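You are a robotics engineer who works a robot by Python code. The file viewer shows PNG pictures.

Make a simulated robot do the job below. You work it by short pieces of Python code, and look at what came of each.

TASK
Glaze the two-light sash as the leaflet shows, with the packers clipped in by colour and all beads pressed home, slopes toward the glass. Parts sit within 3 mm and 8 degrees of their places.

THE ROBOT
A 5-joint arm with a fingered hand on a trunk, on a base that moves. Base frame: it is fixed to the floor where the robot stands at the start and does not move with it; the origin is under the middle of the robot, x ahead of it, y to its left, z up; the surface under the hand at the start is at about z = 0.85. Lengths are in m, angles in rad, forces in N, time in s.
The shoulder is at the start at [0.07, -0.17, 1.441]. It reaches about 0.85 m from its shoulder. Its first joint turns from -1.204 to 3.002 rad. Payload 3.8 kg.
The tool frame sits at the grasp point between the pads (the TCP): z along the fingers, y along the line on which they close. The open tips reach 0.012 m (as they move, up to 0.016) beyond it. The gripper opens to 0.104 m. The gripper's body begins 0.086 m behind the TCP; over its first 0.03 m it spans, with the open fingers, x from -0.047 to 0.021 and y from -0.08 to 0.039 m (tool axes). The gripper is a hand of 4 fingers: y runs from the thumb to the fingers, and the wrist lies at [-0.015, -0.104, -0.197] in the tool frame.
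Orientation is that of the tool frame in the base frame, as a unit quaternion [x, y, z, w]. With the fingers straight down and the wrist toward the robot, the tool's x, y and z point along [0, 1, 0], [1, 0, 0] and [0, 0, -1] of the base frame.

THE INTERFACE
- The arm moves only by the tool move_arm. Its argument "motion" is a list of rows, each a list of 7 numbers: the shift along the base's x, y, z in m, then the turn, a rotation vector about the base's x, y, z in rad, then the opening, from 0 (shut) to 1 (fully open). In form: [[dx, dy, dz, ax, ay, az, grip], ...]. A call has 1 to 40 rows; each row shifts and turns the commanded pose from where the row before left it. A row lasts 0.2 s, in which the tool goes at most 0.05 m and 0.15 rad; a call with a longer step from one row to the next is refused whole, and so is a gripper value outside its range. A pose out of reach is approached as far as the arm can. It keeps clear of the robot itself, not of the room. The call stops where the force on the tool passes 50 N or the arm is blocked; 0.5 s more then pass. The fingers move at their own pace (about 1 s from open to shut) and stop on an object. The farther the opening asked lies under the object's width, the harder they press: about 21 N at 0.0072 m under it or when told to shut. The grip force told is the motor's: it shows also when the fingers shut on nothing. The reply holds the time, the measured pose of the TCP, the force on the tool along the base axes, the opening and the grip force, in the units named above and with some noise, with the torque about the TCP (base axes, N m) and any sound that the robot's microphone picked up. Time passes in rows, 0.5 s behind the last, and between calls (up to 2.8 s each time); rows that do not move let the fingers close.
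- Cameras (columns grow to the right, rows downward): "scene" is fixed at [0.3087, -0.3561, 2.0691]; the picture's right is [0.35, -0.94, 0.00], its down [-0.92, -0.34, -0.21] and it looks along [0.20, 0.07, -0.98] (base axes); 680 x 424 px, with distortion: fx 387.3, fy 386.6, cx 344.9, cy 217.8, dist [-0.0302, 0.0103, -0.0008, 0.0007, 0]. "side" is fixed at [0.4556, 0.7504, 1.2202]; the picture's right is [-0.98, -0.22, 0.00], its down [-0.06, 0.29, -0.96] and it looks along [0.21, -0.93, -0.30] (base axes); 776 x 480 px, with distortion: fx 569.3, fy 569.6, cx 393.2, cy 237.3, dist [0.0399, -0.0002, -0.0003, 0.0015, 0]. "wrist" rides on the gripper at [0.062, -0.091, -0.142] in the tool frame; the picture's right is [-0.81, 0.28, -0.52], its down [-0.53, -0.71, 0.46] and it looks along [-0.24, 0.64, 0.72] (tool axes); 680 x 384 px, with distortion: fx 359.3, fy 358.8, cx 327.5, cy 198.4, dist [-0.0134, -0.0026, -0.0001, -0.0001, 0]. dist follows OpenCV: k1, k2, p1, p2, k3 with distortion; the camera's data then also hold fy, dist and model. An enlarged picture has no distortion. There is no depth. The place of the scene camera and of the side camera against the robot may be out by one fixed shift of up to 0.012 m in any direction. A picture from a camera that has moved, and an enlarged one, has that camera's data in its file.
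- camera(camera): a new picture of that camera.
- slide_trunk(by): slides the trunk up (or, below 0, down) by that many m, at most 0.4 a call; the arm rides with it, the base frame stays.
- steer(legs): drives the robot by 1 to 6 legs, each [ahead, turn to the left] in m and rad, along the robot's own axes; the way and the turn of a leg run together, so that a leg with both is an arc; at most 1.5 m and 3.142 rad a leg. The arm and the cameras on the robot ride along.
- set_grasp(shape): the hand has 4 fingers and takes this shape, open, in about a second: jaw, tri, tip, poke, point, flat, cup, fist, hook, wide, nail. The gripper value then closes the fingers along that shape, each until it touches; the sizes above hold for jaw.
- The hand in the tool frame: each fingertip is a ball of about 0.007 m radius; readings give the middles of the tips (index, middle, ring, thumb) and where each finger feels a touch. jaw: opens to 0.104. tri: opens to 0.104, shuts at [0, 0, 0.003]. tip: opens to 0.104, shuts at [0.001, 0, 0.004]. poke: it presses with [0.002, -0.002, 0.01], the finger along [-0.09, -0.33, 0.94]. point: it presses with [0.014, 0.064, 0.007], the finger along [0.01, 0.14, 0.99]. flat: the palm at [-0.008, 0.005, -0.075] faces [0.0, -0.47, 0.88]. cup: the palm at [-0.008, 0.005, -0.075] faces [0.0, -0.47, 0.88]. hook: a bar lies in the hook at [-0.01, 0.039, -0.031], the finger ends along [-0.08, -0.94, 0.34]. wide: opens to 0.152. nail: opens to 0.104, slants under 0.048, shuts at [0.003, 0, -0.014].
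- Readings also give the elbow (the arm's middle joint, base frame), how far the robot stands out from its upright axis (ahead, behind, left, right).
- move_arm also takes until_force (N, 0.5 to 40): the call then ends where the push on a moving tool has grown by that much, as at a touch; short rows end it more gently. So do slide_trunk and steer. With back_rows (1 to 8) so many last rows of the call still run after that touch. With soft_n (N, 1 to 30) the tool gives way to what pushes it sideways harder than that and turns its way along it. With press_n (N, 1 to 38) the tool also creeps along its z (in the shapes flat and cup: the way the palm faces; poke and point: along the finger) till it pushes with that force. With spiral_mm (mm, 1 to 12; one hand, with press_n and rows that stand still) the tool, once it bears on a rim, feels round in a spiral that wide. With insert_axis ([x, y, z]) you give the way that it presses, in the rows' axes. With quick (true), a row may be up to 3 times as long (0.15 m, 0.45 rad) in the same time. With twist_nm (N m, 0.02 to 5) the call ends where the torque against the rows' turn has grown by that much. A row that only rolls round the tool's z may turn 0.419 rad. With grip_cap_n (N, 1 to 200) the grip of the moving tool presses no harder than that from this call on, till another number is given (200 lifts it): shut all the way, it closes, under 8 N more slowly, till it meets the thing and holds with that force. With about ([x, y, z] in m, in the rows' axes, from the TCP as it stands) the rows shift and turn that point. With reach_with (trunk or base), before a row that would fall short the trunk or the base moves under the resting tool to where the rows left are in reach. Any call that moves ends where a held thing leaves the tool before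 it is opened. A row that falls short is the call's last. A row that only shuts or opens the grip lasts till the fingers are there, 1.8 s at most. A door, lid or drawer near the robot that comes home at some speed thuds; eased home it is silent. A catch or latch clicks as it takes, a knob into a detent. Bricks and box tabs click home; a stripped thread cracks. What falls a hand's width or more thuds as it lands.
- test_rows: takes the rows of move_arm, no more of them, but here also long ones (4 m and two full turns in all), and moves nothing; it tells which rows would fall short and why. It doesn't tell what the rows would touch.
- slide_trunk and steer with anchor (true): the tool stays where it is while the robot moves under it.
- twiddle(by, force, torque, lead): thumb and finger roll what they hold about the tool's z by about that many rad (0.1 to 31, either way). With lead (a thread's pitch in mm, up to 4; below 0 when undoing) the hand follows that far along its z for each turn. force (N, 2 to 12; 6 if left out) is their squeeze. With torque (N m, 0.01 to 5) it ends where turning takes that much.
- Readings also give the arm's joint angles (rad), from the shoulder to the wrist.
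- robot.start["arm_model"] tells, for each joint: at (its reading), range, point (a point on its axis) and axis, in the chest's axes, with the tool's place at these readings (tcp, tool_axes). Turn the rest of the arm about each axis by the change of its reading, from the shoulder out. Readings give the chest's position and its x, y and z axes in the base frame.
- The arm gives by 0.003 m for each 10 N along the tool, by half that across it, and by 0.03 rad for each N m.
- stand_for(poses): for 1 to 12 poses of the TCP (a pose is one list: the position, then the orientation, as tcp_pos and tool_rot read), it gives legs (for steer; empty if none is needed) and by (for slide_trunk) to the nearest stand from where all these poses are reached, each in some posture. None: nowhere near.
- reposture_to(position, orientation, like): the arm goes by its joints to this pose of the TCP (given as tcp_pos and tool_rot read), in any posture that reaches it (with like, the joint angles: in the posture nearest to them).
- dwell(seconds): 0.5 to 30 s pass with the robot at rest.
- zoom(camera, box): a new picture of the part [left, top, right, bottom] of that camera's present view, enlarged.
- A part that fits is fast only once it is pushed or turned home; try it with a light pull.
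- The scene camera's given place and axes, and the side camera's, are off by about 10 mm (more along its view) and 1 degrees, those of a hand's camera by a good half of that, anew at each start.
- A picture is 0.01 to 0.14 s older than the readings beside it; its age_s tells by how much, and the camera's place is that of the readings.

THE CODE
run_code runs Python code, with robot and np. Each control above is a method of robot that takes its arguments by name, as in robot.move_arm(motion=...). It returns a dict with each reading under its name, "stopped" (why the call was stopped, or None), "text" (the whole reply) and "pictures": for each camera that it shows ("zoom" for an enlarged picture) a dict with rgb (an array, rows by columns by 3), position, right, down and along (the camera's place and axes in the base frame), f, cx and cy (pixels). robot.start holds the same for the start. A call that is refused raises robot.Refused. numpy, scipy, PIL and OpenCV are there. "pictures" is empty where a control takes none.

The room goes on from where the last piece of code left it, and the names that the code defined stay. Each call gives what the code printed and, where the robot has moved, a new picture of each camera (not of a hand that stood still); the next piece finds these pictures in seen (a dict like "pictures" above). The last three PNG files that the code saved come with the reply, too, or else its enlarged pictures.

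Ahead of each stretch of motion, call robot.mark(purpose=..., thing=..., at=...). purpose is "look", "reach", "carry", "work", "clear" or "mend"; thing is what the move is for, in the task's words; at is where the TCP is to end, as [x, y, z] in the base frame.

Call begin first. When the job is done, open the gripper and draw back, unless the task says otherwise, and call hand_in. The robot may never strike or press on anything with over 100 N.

Request:
begin()

```text
The code runs in /workdir/runs/start0.
time_s: 0.0
tcp_pos: [0.3471, -0.4864, 0.9805]
tool_rot: [0.707, 0.707, -0.001, 0.001]
contact_force: [0.8, -0.9, -0.7]
torque: [0.01, 0.0, 0.05]
gripper_width: 0.1039
finger_force: 0.0
shape: jaw
fingertips: [[0.0054, 0.0588, 0.0022], [-0.0123, 0.059, 0.0035], [-0.0285, 0.0586, 0.0], [0.0009, -0.0595, 0.0016]]
joint angles: [-0.925, 1.511, 0.0, 1.698, 0.0, -0.127, 1.511]
elbow: [0.0731, -0.5079, 1.4073]
trunk travel left (down, up): [-0.894, 0.046]
robot x, y, heading: [0.002, 0.0021, 0.003]
stands out: [0.424, 0.272, 0.309, 0.575]
chest position: [0.0007, -0.0016, 1.4416]
chest axes: [[1.0, 0.0, 0.0], [0.0, 1.0, 0.0003], [0.0, -0.0003, 1.0]]
at 0 s; pictures: scene, wrist, side
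```

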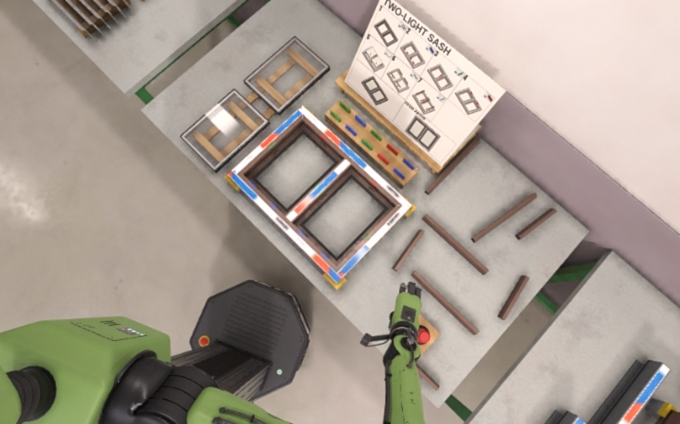

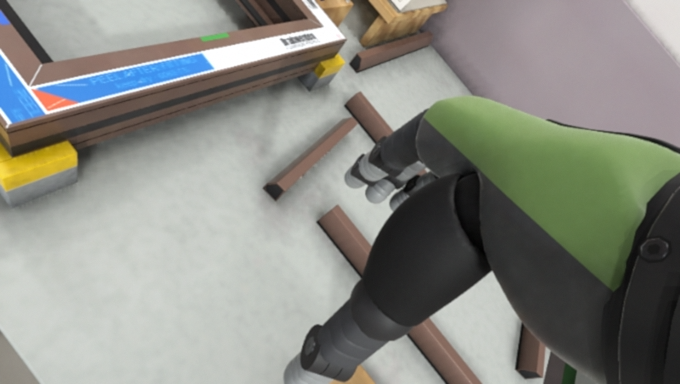

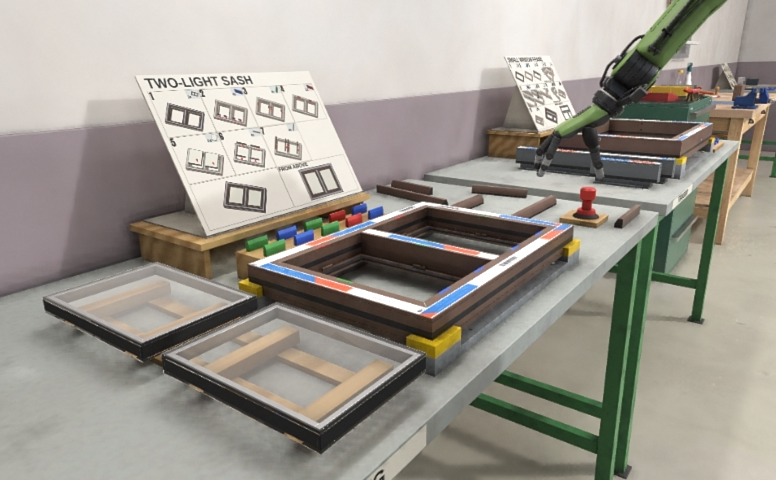

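```python
from PIL import Image
import cv2, json
print(robot.start.keys())
print(robot.start.get('arm_model'))
def Z(cam,box,name):
    r=robot.zoom(camera=cam,box=box)
    p=r['pictures']['zoom']
    Image.fromarray(p['rgb']).save(name)
    print(name,p['rgb'].shape,{k:v for k,v in p.items() if k!='rgb'})
    return p
a=Z('side',[130,60,370,240],'a.png')
b=Z('scene',[340,0,510,180],'b.png')
```

```text
dict_keys(['stopped', 'text', 'time_s', 'tcp_pos', 'tool_rot', 'contact_force', 'torque', 'gripper_width', 'finger_force', 'shape', 'fingertips', 'joint angles', 'elbow', 'trunk travel left (down, up)', 'robot x, y, heading', 'stands out', 'chest position', 'chest axes', 'pictures', 'arm_model'])
{'at': [-0.92502, 1.51146, 0.0, 1.6989, 0.0, -0.12828, 1.51146], 'range': [[-1.15192, 2.96706], [-0.40143, 2.56563], [0.0, 0.0], [0.03491, 2.51327], [0.0, 0.0], [-2.00713, 2.00713], [-3.00197, 3.00197]], 'point': [[0.07, -0.1, 0.0001], [0.07, -0.1691, 0.0001], [0.0652, -0.2708, -0.0035], [0.0717, -0.5081, -0.0356], [0.1273, -0.5259, -0.1111], [0.2436, -0.5013, -0.2629], [0.2767, -0.5014, -0.3068]], 'axis': [[0.0, -1.0, 0.0003], [-0.6018, 0.0002, 0.7986], [0.0, 0.0, 0.0], [0.7972, -0.0591, 0.6008], [0.0, 0.0, 0.0], [0.7972, -0.0591, 0.6008], [0.6018, -0.0003, -0.7986]], 'slides': [False, False, False, False, False, False, False], 'tcp': [0.348, -0.4864, -0.4601], 'tool_axes': [[0.0, 1.0, -0.0003], [1.0, 0.0, 0.0], [0.0, -0.0003, -1.0]]}
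a.png (481, 776, 3) {'position': array([0.4556, 0.7504, 1.2202]), 'right': array([-0.9761, -0.2173,  0.    ]), 'down': array([-0.0642,  0.2885, -0.9553]), 'along': array([ 0.2076, -0.9325, -0.2955]), 'f': 1528.4, 'cx': 770.1, 'cy': 473.7, 'age_s': 0.119}
b.png (423, 680, 3) {'position': array([ 0.3087, -0.3561,  2.0691]), 'right': array([ 0.3512, -0.9363,  0.    ]), 'down': array([-0.9151, -0.3433, -0.2114]), 'along': array([ 0.1979,  0.0742, -0.9774]), 'f': 898.0, 'cx': 152.3, 'cy': 511.2, 'age_s': 0.11}
at 0 s; pictures: a.png, b.png
```

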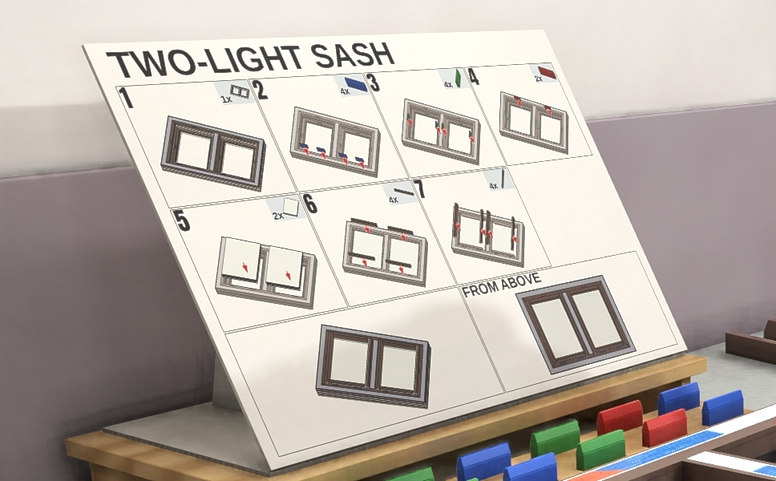

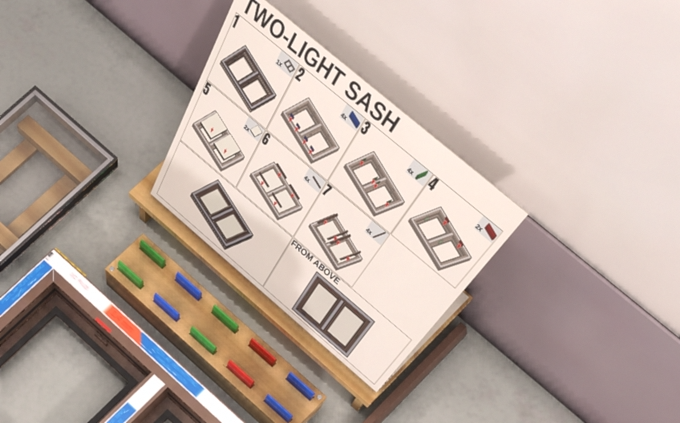

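```python
def Zs(cam,box):
    r=robot.zoom(camera=cam,box=box)
    return r['pictures']['zoom']
def save(p,name,s=1):
    im=Image.fromarray(p['rgb'] if isinstance(p,dict) else p)
    if s!=1: im=im.resize((int(im.width*s),int(im.height*s)),Image.LANCZOS)
    im.save(name)
save(Zs('side',[200,80,290,135]),'a.png',1.6)
save(Zs('side',[255,80,335,130]),'b.png',1.6)
save(Zs('side',[180,125,310,185]),'c.png',1.6)
```

```text
at 0 s; pictures: a.png, b.png, c.png
```

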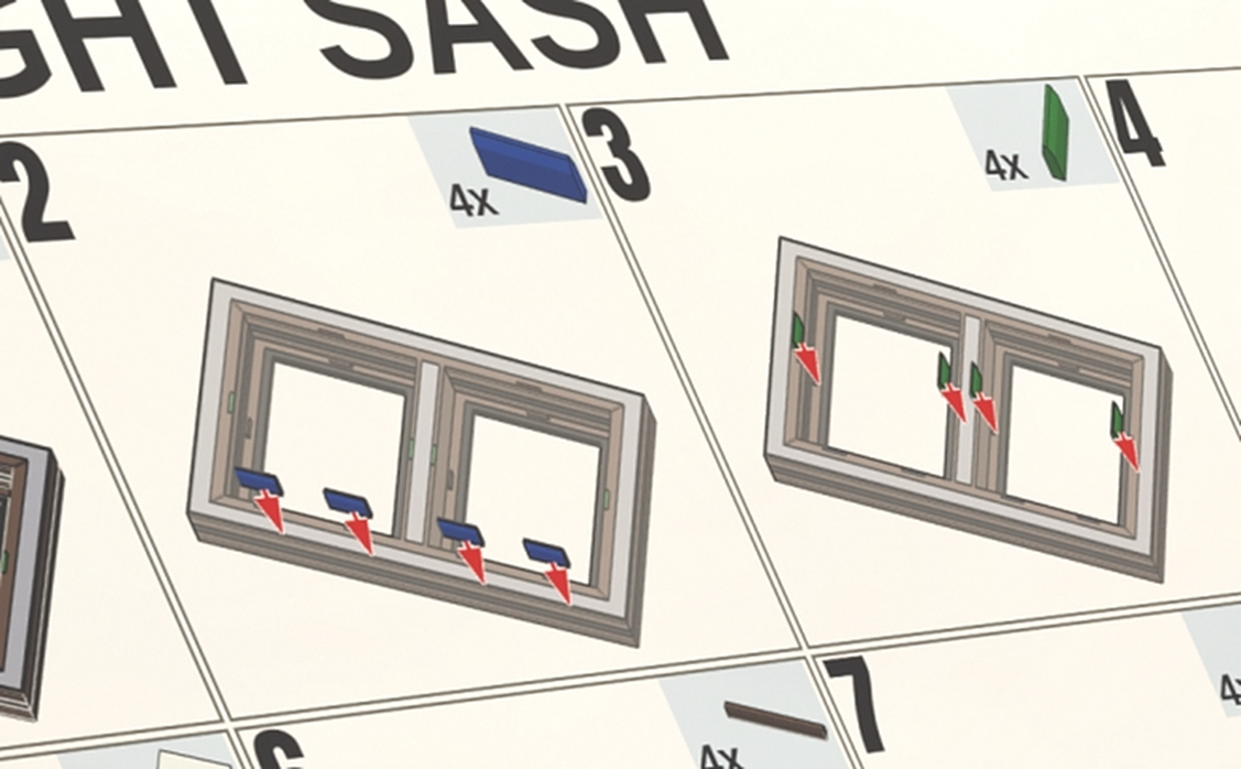

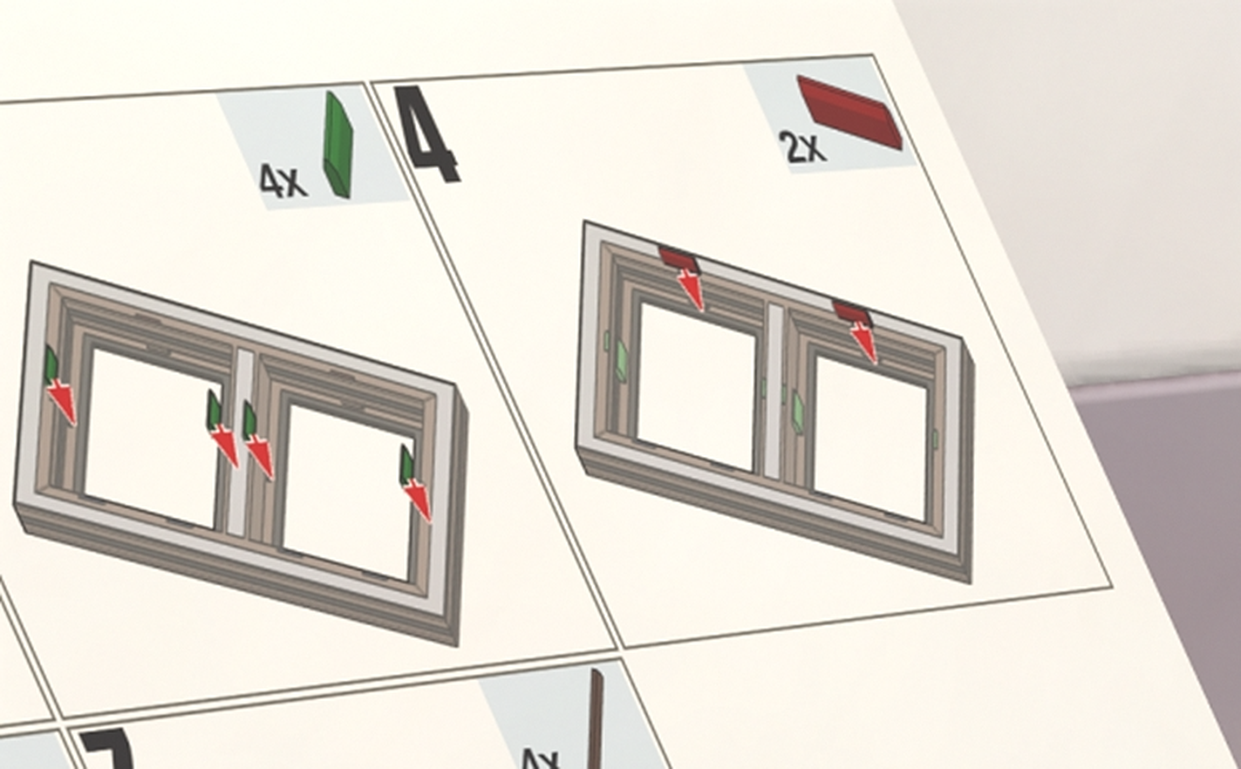

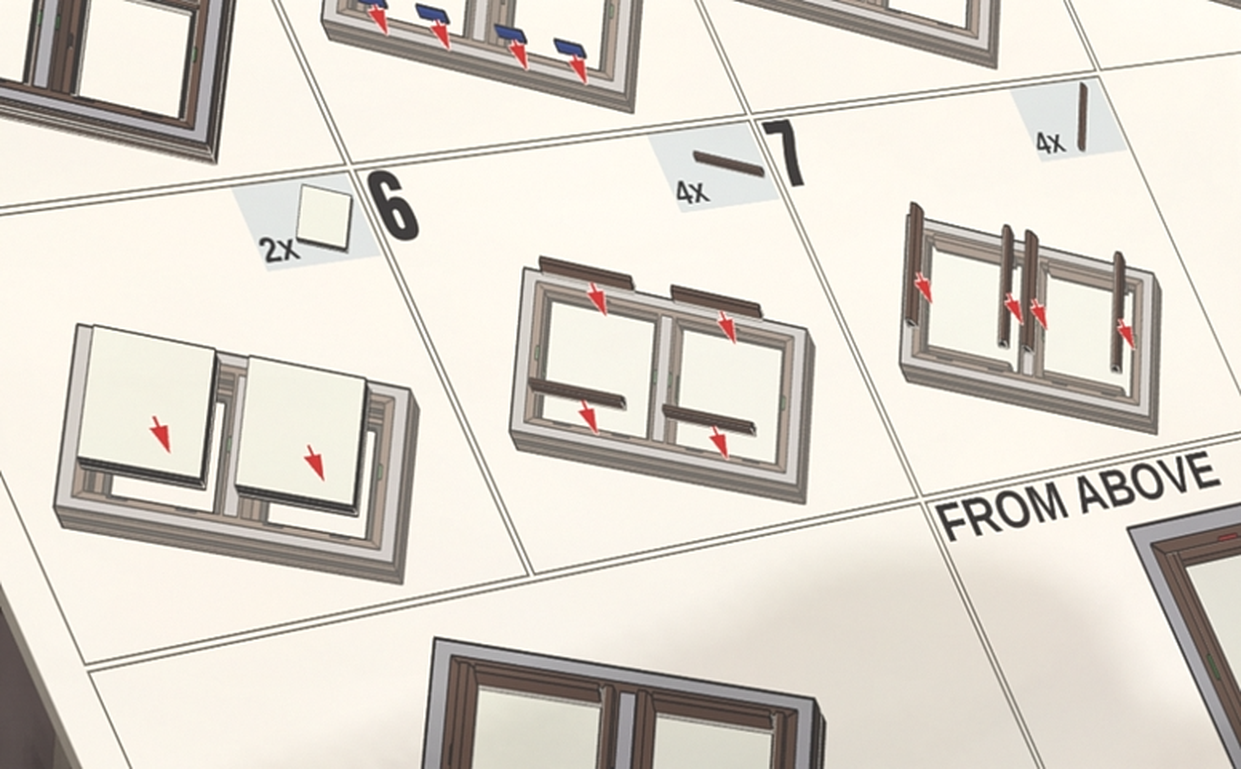

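```python
save(Zs('side',[215,160,355,220]),'a.png',1.6)
save(Zs('scene',[220,100,420,290]),'b.png',2)
save(Zs('side',[240,190,590,370]),'c.png',1.8)
```

```text
at 0 s; pictures: a.png, b.png, c.png
```

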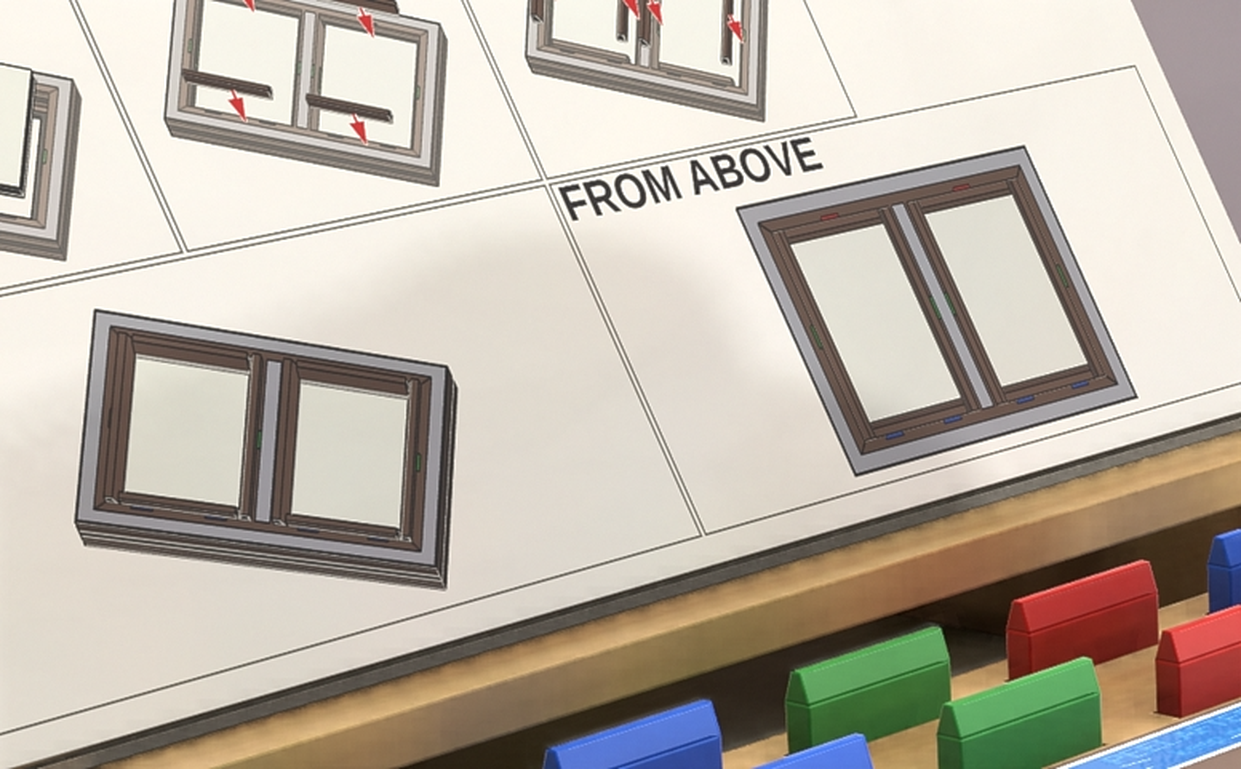

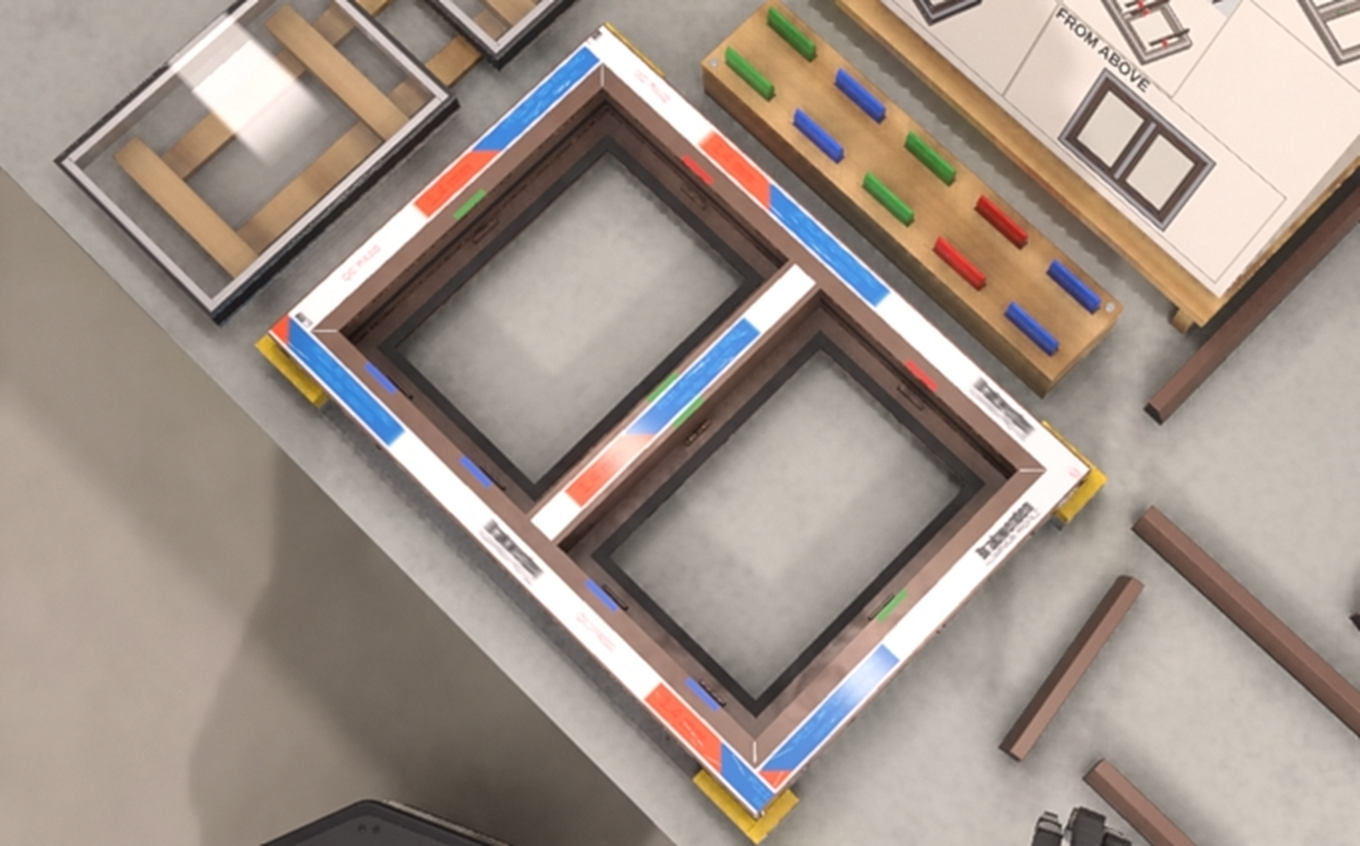

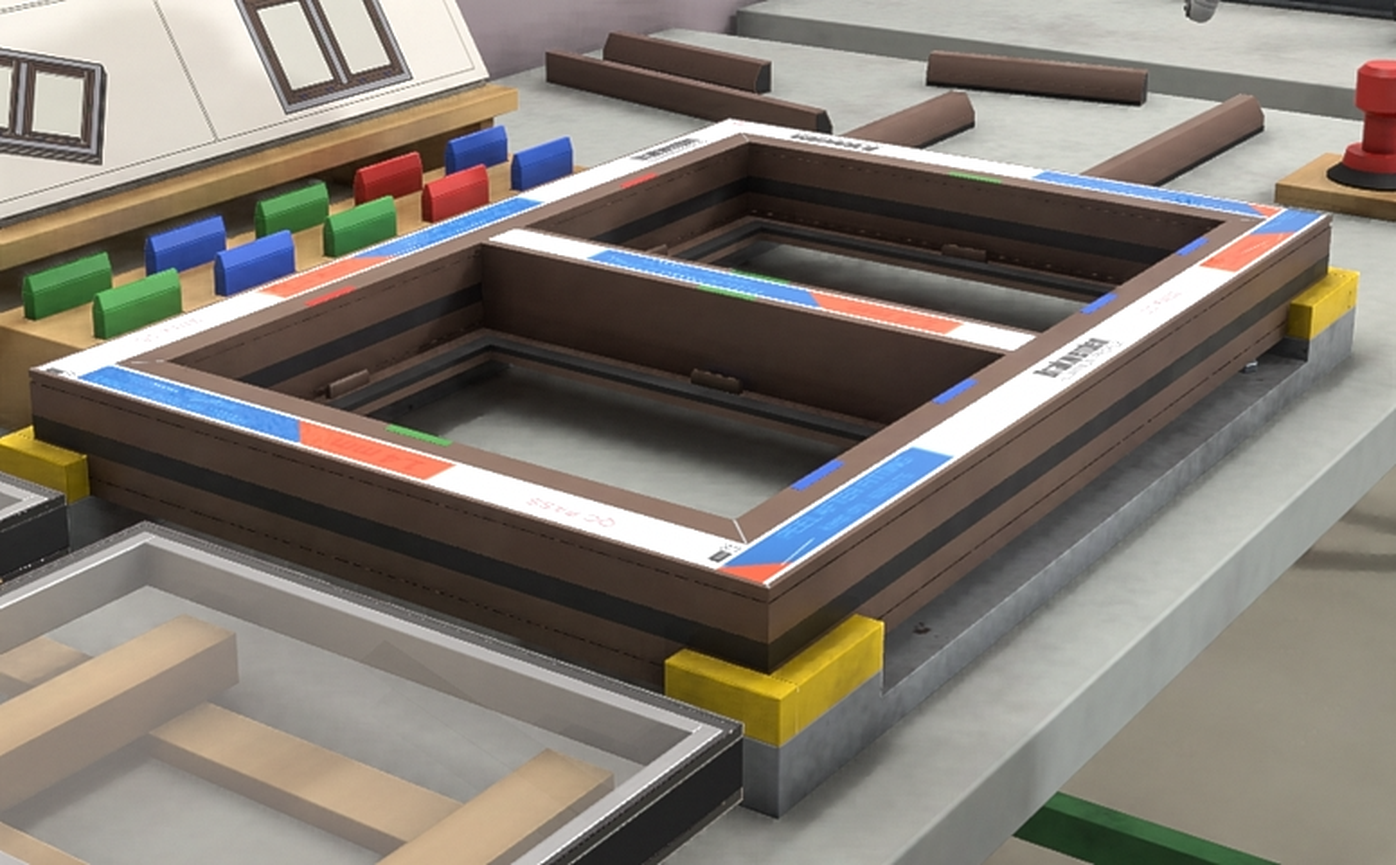

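```python
save(Zs('side',[370,235,470,300]),'a.png',1.6)
save(Zs('side',[545,170,655,240]),'b.png',1.6)
save(Zs('side',[295,240,385,300]),'c.png',1.6)
```

```text
at 0 s; pictures: a.png, b.png, c.png
```

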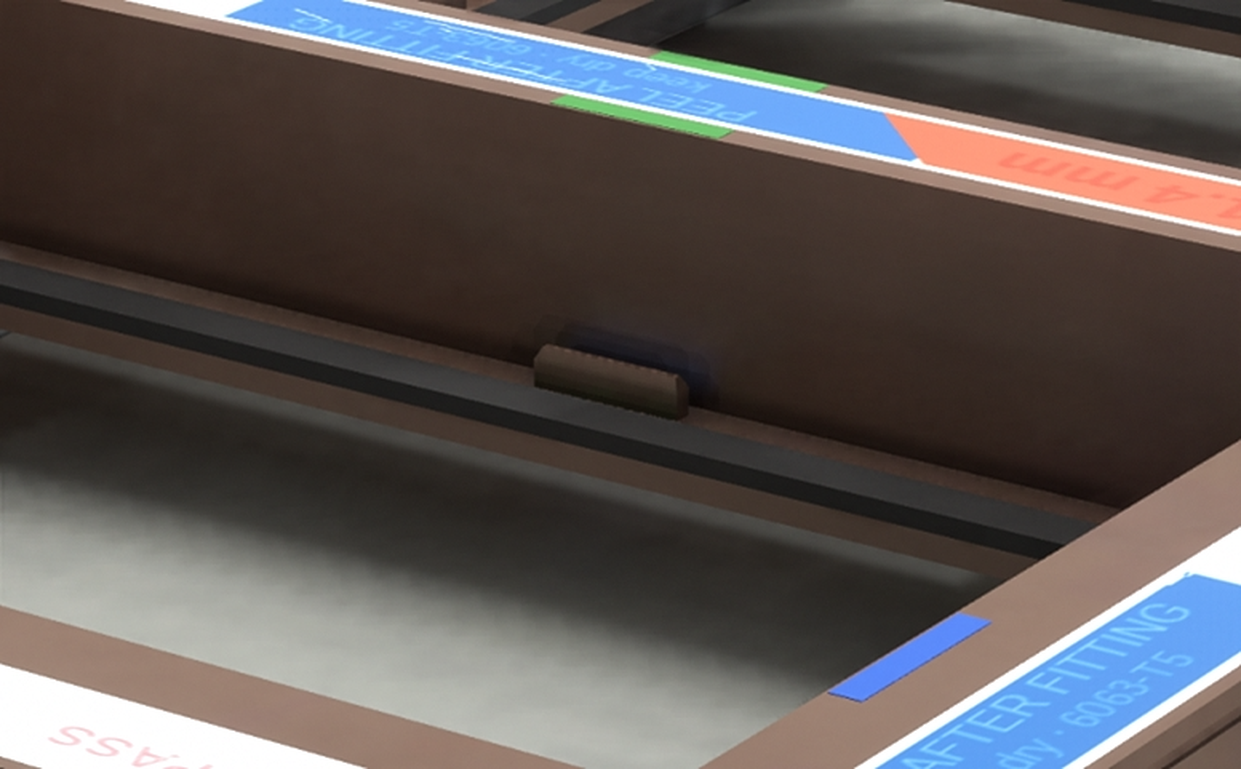

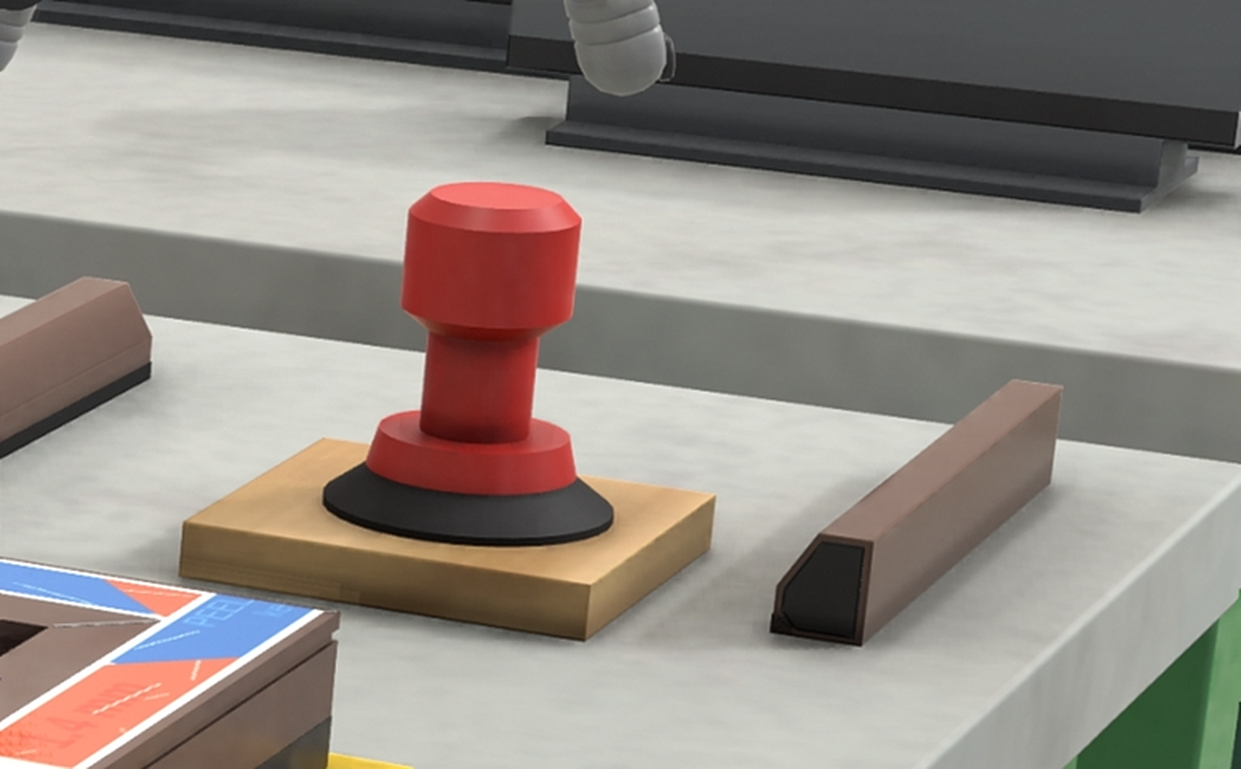

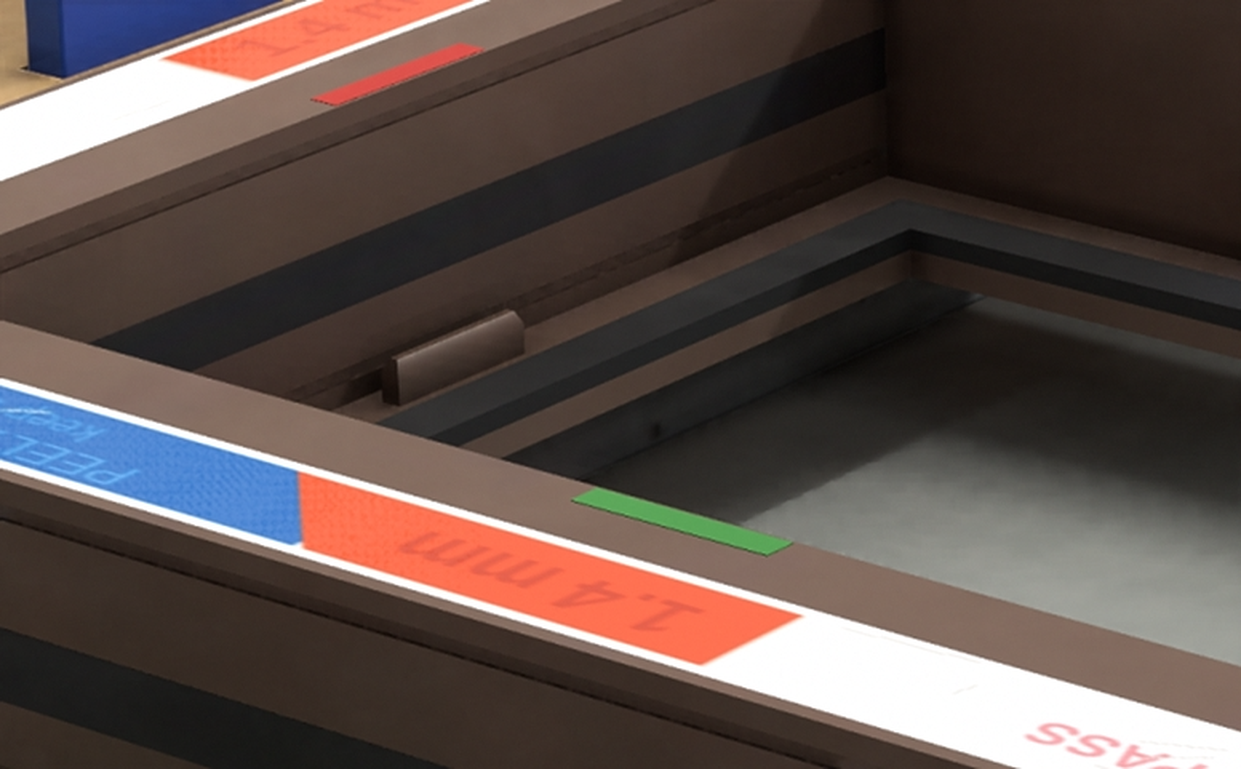

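```python
save(Zs('side',[235,200,395,280]),'a.png',1.8)
save(Zs('scene',[385,130,595,400]),'b.png',2.2)
save(Zs('side',[30,240,440,460]),'c.png',1.8)
```

```text
at 0 s; pictures: a.png, b.png, c.png
```

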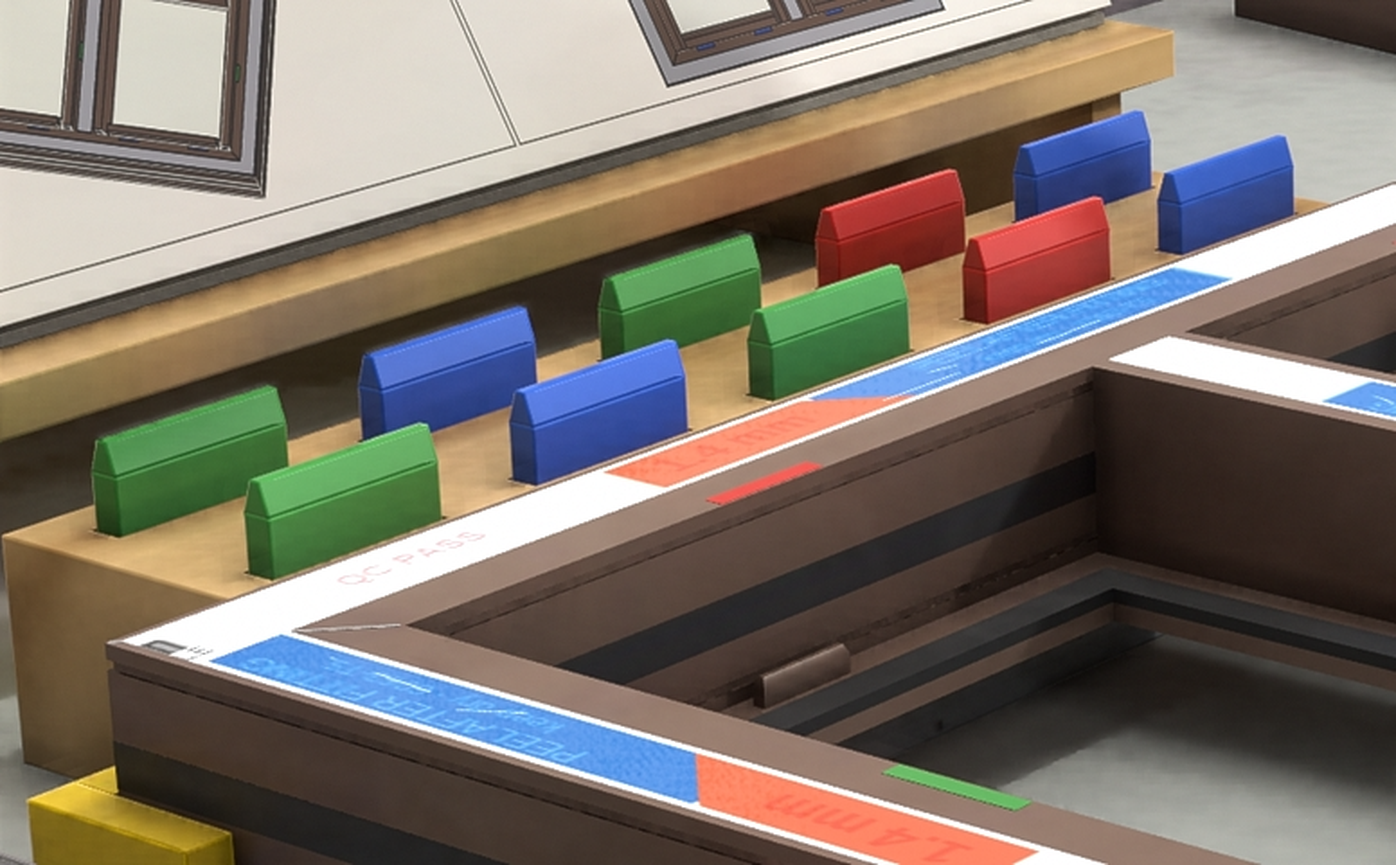

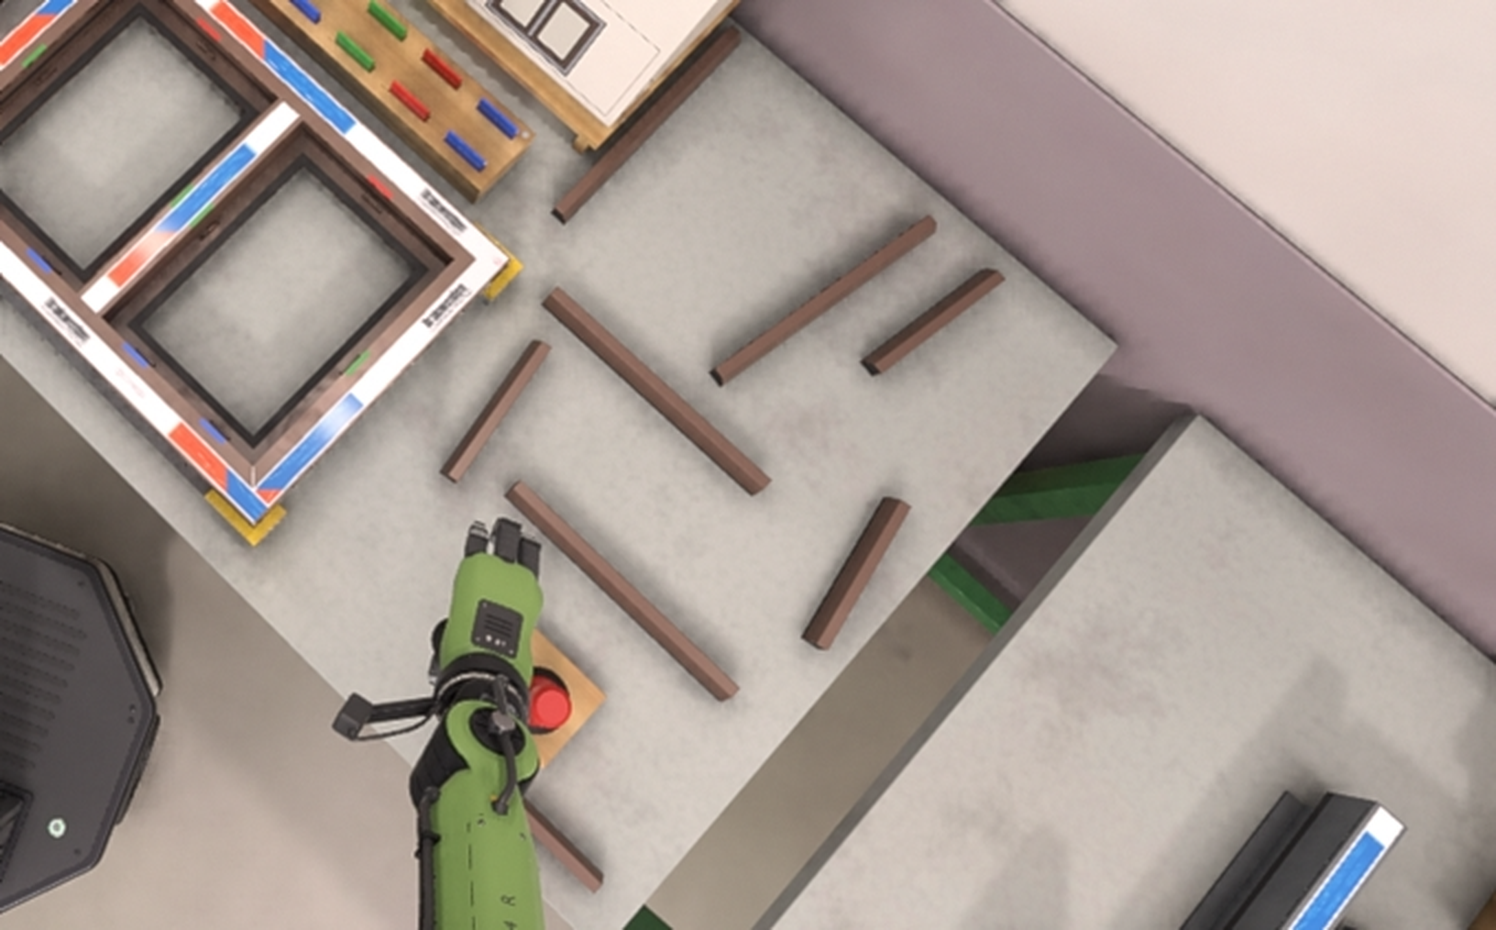

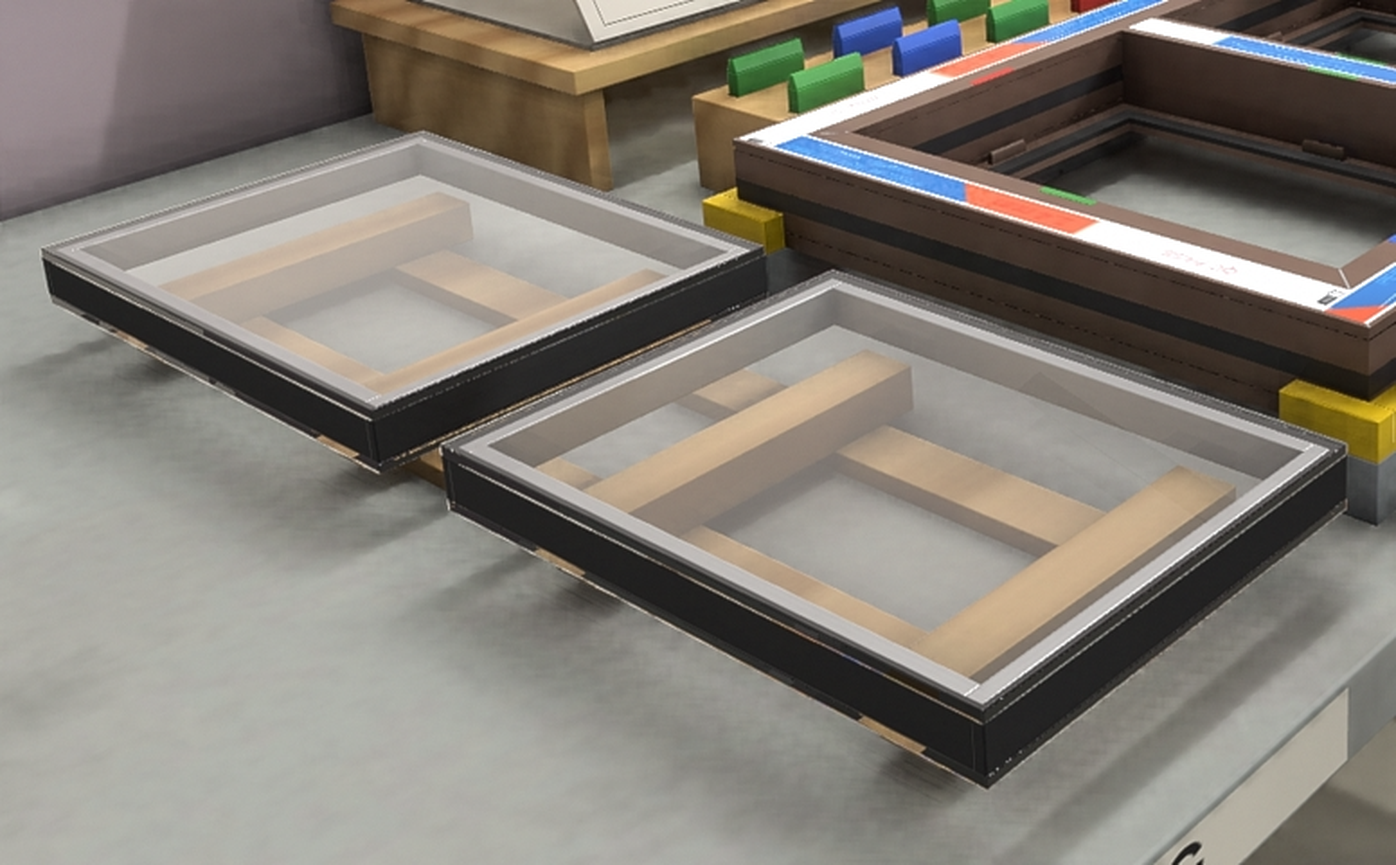

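```python
from scipy.spatial.transform import Rotation as Rot
from scipy.optimize import least_squares
np.set_printoptions(precision=4,suppress=True,linewidth=150)
for k,p in robot.start['pictures'].items(): print(k,{a:b for a,b in p.items() if a!='rgb'})
def camR(p):
    R=np.array([p['right'],p['down'],p['along']],float)
    U,S,Vt=np.linalg.svd(R); return U@Vt
def Kd(p):
    K=np.array([[p['f'],0,p['cx']],[0,p.get('fy',p['f']),p['cy']],[0,0,1.]])
    d=np.array(p.get('dist',[0,0,0,0,0]),float)
    return K,d
def proj(p,P):
    P=np.atleast_2d(np.array(P,float)); K,d=Kd(p)
    X=(P-np.array(p['position']))@camR(p).T
    uv,_=cv2.projectPoints(X,np.zeros(3),np.zeros(3),K,d)
    return uv[:,0,:]
def ray(p,uv):
    K,d=Kd(p); uv=np.atleast_2d(np.array(uv,float))
    n=cv2.undistortPoints(uv[:,None,:],K,d)[:,0,:]
    v=np.c_[n,np.ones(len(n))]@camR(p)
    return v/np.linalg.norm(v,axis=1)[:,None]
def onz(p,uv,z):
    v=ray(p,uv); o=np.array(p['position']); t=(z-o[2])/v[:,2]
    return o+v*t[:,None]
def tri(obs):
    A=np.zeros((3,3));b=np.zeros(3)
    for p,uv in obs:
        v=ray(p,uv)[0]; M=np.eye(3)-np.outer(v,v); A+=M; b+=M@np.array(p['position'])
    X=np.linalg.solve(A,b)
    return X,[float(np.linalg.norm(np.cross(X-np.array(p['position']),ray(p,uv)[0]))) for p,uv in obs]
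S0=Zs('scene',[220,100,420,290]); D0=Zs('side',[240,190,590,370])
# pixel picks from the earlier enlarged views (scale 2 and 1.8)
sc={'FL':(606,25),'NL':(272,326),'NR':(762,817),'FR':(1091,472)}
sd={'FL':(30,371),'NL':(769,587),'NR':(1332,213),'FR':(735,119)}
for k in sc:
    print(k,tri([(S0,np.array(sc[k])/2),(D0,np.array(sd[k])/1.8)]))
```

```text
scene {'position': array([ 0.3087, -0.3561,  2.0691]), 'right': array([ 0.3512, -0.9363,  0.    ]), 'down': array([-0.9151, -0.3433, -0.2114]), 'along': array([ 0.1979,  0.0742, -0.9774]), 'f': 387.3, 'cx': 344.9, 'cy': 217.8, 'fy': 386.6, 'dist': array([-0.0302,  0.0103, -0.0008,  0.0007,  0.    ]), 'model': 'radial', 'age_s': 0.11}
wrist {'position': array([ 0.2562, -0.426 ,  1.1234]), 'right': array([ 0.2756, -0.8111,  0.5158]), 'down': array([-0.712 , -0.5328, -0.4573]), 'along': array([ 0.6458, -0.2412, -0.7244]), 'f': 359.3, 'cx': 327.5, 'cy': 198.4, 'fy': 358.8, 'dist': array([-0.0134, -0.0026, -0.0001, -0.0001,  0.    ]), 'model': 'radial', 'age_s': 0.102}
side {'position': array([0.4556, 0.7504, 1.2202]), 'right': array([-0.9761, -0.2173,  0.    ]), 'down': array([-0.0642,  0.2885, -0.9553]), 'along': array([ 0.2076, -0.9325, -0.2955]), 'f': 569.3, 'cx': 393.2, 'cy': 237.3, 'fy': 569.6, 'dist': array([ 0.0399, -0.0002, -0.0003,  0.0015,  0.    ]), 'model': 'radial', 'age_s': 0.119}
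FL (array([ 0.8498, -0.0081,  0.9187]), [0.004727314562973967, 0.004727314562973816])
NL (array([0.5468, 0.1229, 0.9214]), [1.8375692124220996e-05, 1.8375692124289568e-05])
NR (array([ 0.3499, -0.3204,  0.9278]), [0.0007933353716177003, 0.0007933353716177596])
FR (array([ 0.6509, -0.4487,  0.9257]), [0.003464209361973185, 0.0034642093619732636])
at 0 s; pictures: 016_zoom.png, 017_zoom.png
```

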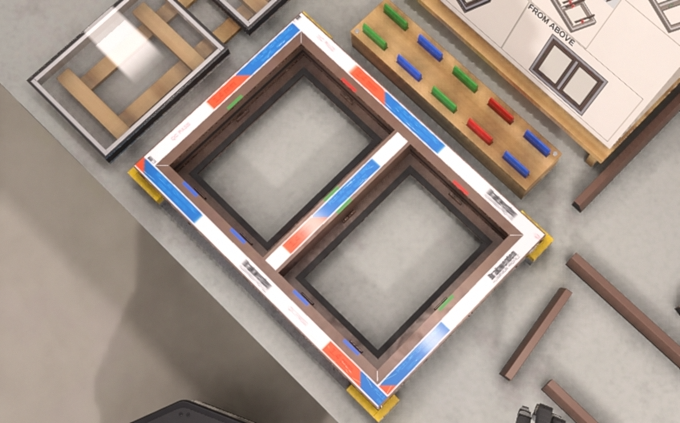

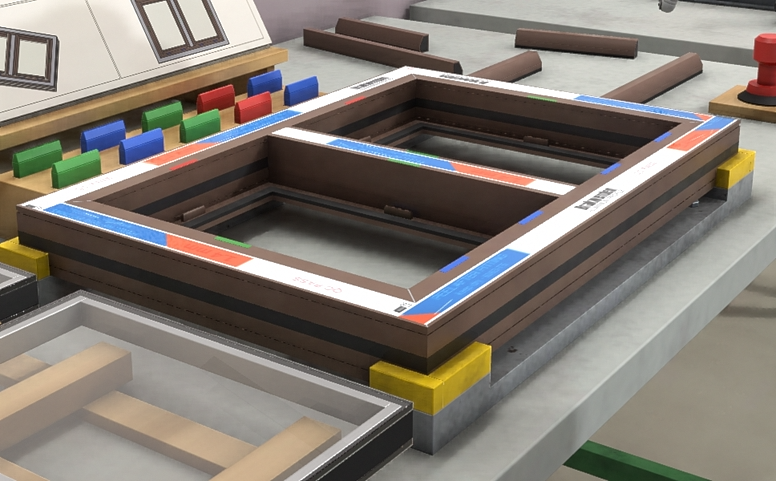

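```python
AM=robot.start['arm_model']
q_at=np.array(AM['at']); PT=np.array(AM['point']); AX=np.array(AM['axis']); RNG=np.array(AM['range'])
TCP0=np.array(AM['tcp']); R0=np.array(AM['tool_axes']).T
def fk(q,full=False):
    R=np.eye(3); t=np.zeros(3); pts=[]
    for i in range(7):
        pts.append(R@PT[i]+t)
        if np.linalg.norm(AX[i])<.5: continue
        Ri=Rot.from_rotvec(AX[i]/np.linalg.norm(AX[i])*(q[i]-q_at[i])).as_matrix()
        t=R@(PT[i]-Ri@PT[i])+t; R=R@Ri
    if full: return R@TCP0+t,R@R0,np.array(pts)
    return R@TCP0+t,R@R0
print(fk(q_at,True))
for rows in ([[0,0,-0.1,0,0,0,1]],[[0.1,0,0,0,0,0,1]],[[0,0.1,0,0,0,0,1]],[[0,0,0.1,0,0,0,1]],[[0,0,0,0,0,0.5,1]],[[0.2,0.3,0.03,0,0,1.15,1]],[[0,0,-0.3,0,0,0,1]]):
    print(rows,robot.test_rows(motion=rows)['text'])
print(onz(robot.start['pictures']['scene'],[[141,109],[437,408],[588,232],[300,0]],0.85))
```

```text
(array([ 0.348 , -0.4864, -0.4601]), array([[ 0.    ,  1.    ,  0.    ],
       [ 1.    ,  0.    , -0.0003],
       [-0.0003,  0.    , -1.    ]]), array([[ 0.07  , -0.1   ,  0.0001],
       [ 0.07  , -0.1691,  0.0001],
       [ 0.0652, -0.2708, -0.0035],
       [ 0.0717, -0.5081, -0.0356],
       [ 0.1273, -0.5259, -0.1111],
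       [ 0.2436, -0.5013, -0.2629],
       [ 0.2767, -0.5014, -0.3068]]))
[[0, 0, -0.1, 0, 0, 0, 1]] would fall short: row 1 (row 1: the arm can't take that pose from this posture; short by 0.099 m and 0.0 rad; the last pose is in reach with the trunk moved by -0.1 m; with reach_with the robot looks for a place from which the rows are in reach)
fingertips at the last pose, as now bent (base frame): [[0.406, -0.481, 0.878], [0.407, -0.498, 0.877], [0.407, -0.515, 0.881], [0.289, -0.487, 0.879]]
[[0.1, 0, 0, 0, 0, 0, 1]] would fall short: row 1 (row 1: the arm can't take that pose from this posture; short by 0.099 m and 0.0 rad; no clear posture reaches the last pose from here; it does with the base 0.1 m ahead and 0.0 to the left; it does with the tool turned by [0.0, -0.524, 0.0] rad about the base axes; with reach_with the robot looks for a place from which the rows are in reach)
fingertips at the last pose, as now bent (base frame): [[0.506, -0.481, 0.978], [0.507, -0.498, 0.977], [0.507, -0.515, 0.981], [0.389, -0.487, 0.979]]
[[0, 0.1, 0, 0, 0, 0, 1]] would fall short: row 1 (row 1: the arm can't take that pose from this posture; short by 0.07 m and 0.0 rad; no clear posture reaches the last pose from here; it does with the base -0.2 m ahead and 0.0 to the left and the trunk moved by -0.15; with reach_with the robot looks for a place from which the rows are in reach)
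fingertips at the last pose, as now bent (base frame): [[0.406, -0.381, 0.978], [0.407, -0.398, 0.977], [0.407, -0.415, 0.981], [0.289, -0.387, 0.979]]
[[0, 0, 0.1, 0, 0, 0, 1]] would fall short: row 1 (row 1: the arm can't take that pose from this posture; short by 0.1 m and 0.0 rad; no clear posture reaches the last pose from here; with reach_with the robot looks for a place from which the rows are in reach)
fingertips at the last pose, as now bent (base frame): [[0.406, -0.481, 1.078], [0.407, -0.498, 1.077], [0.407, -0.515, 1.081], [0.289, -0.487, 1.079]]
[[0, 0, 0, 0, 0, 0.5, 1]] would fall short: row 1 (row 1: the arm can't take that pose from this posture; short by 0.002 m and 0.367 rad; no clear posture reaches the last pose from here; it does with the tool turned by [-0.227, -0.122, 0.0] rad about the base axes; with reach_with the robot looks for a place from which the rows are in reach)
fingertips at the last pose, as now bent (base frame): [[0.396, -0.454, 0.978], [0.405, -0.468, 0.977], [0.413, -0.483, 0.981], [0.296, -0.515, 0.979]]
[[0.2, 0.3, 0.03, 0, 0, 1.15, 1]] would fall short: row 1 (row 1: the arm can't take that pose from this posture; short by 0.358 m and 1.134 rad; no clear posture reaches the last pose from here; it does with the base 0.2 m ahead and 0.0 to the left and the trunk moved by -0.15; with reach_with the robot looks for a place from which the rows are in reach)
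fingertips at the last pose, as now bent (base frame): [[0.566, -0.131, 1.008], [0.582, -0.137, 1.007], [0.598, -0.144, 1.011], [0.524, -0.241, 1.009]]
[[0, 0, -0.3, 0, 0, 0, 1]] would fall short: row 1 (row 1: the arm can't take that pose from this posture; short by 0.299 m and 0.0 rad; the last pose is in reach with the trunk moved by -0.3 m; with reach_with the robot looks for a place from which the rows are in reach)
fingertips at the last pose, as now bent (base frame): [[0.406, -0.481, 0.678], [0.407, -0.498, 0.677], [0.407, -0.515, 0.681], [0.289, -0.487, 0.679]]
[[ 0.6687  0.534   0.85  ]
 [ 0.1146 -0.7172  0.85  ]
 [ 0.7865 -1.0141  0.85  ]
 [ 1.2704  0.1825  0.85  ]]
at 0 s; pictures: scene, wrist, side
```

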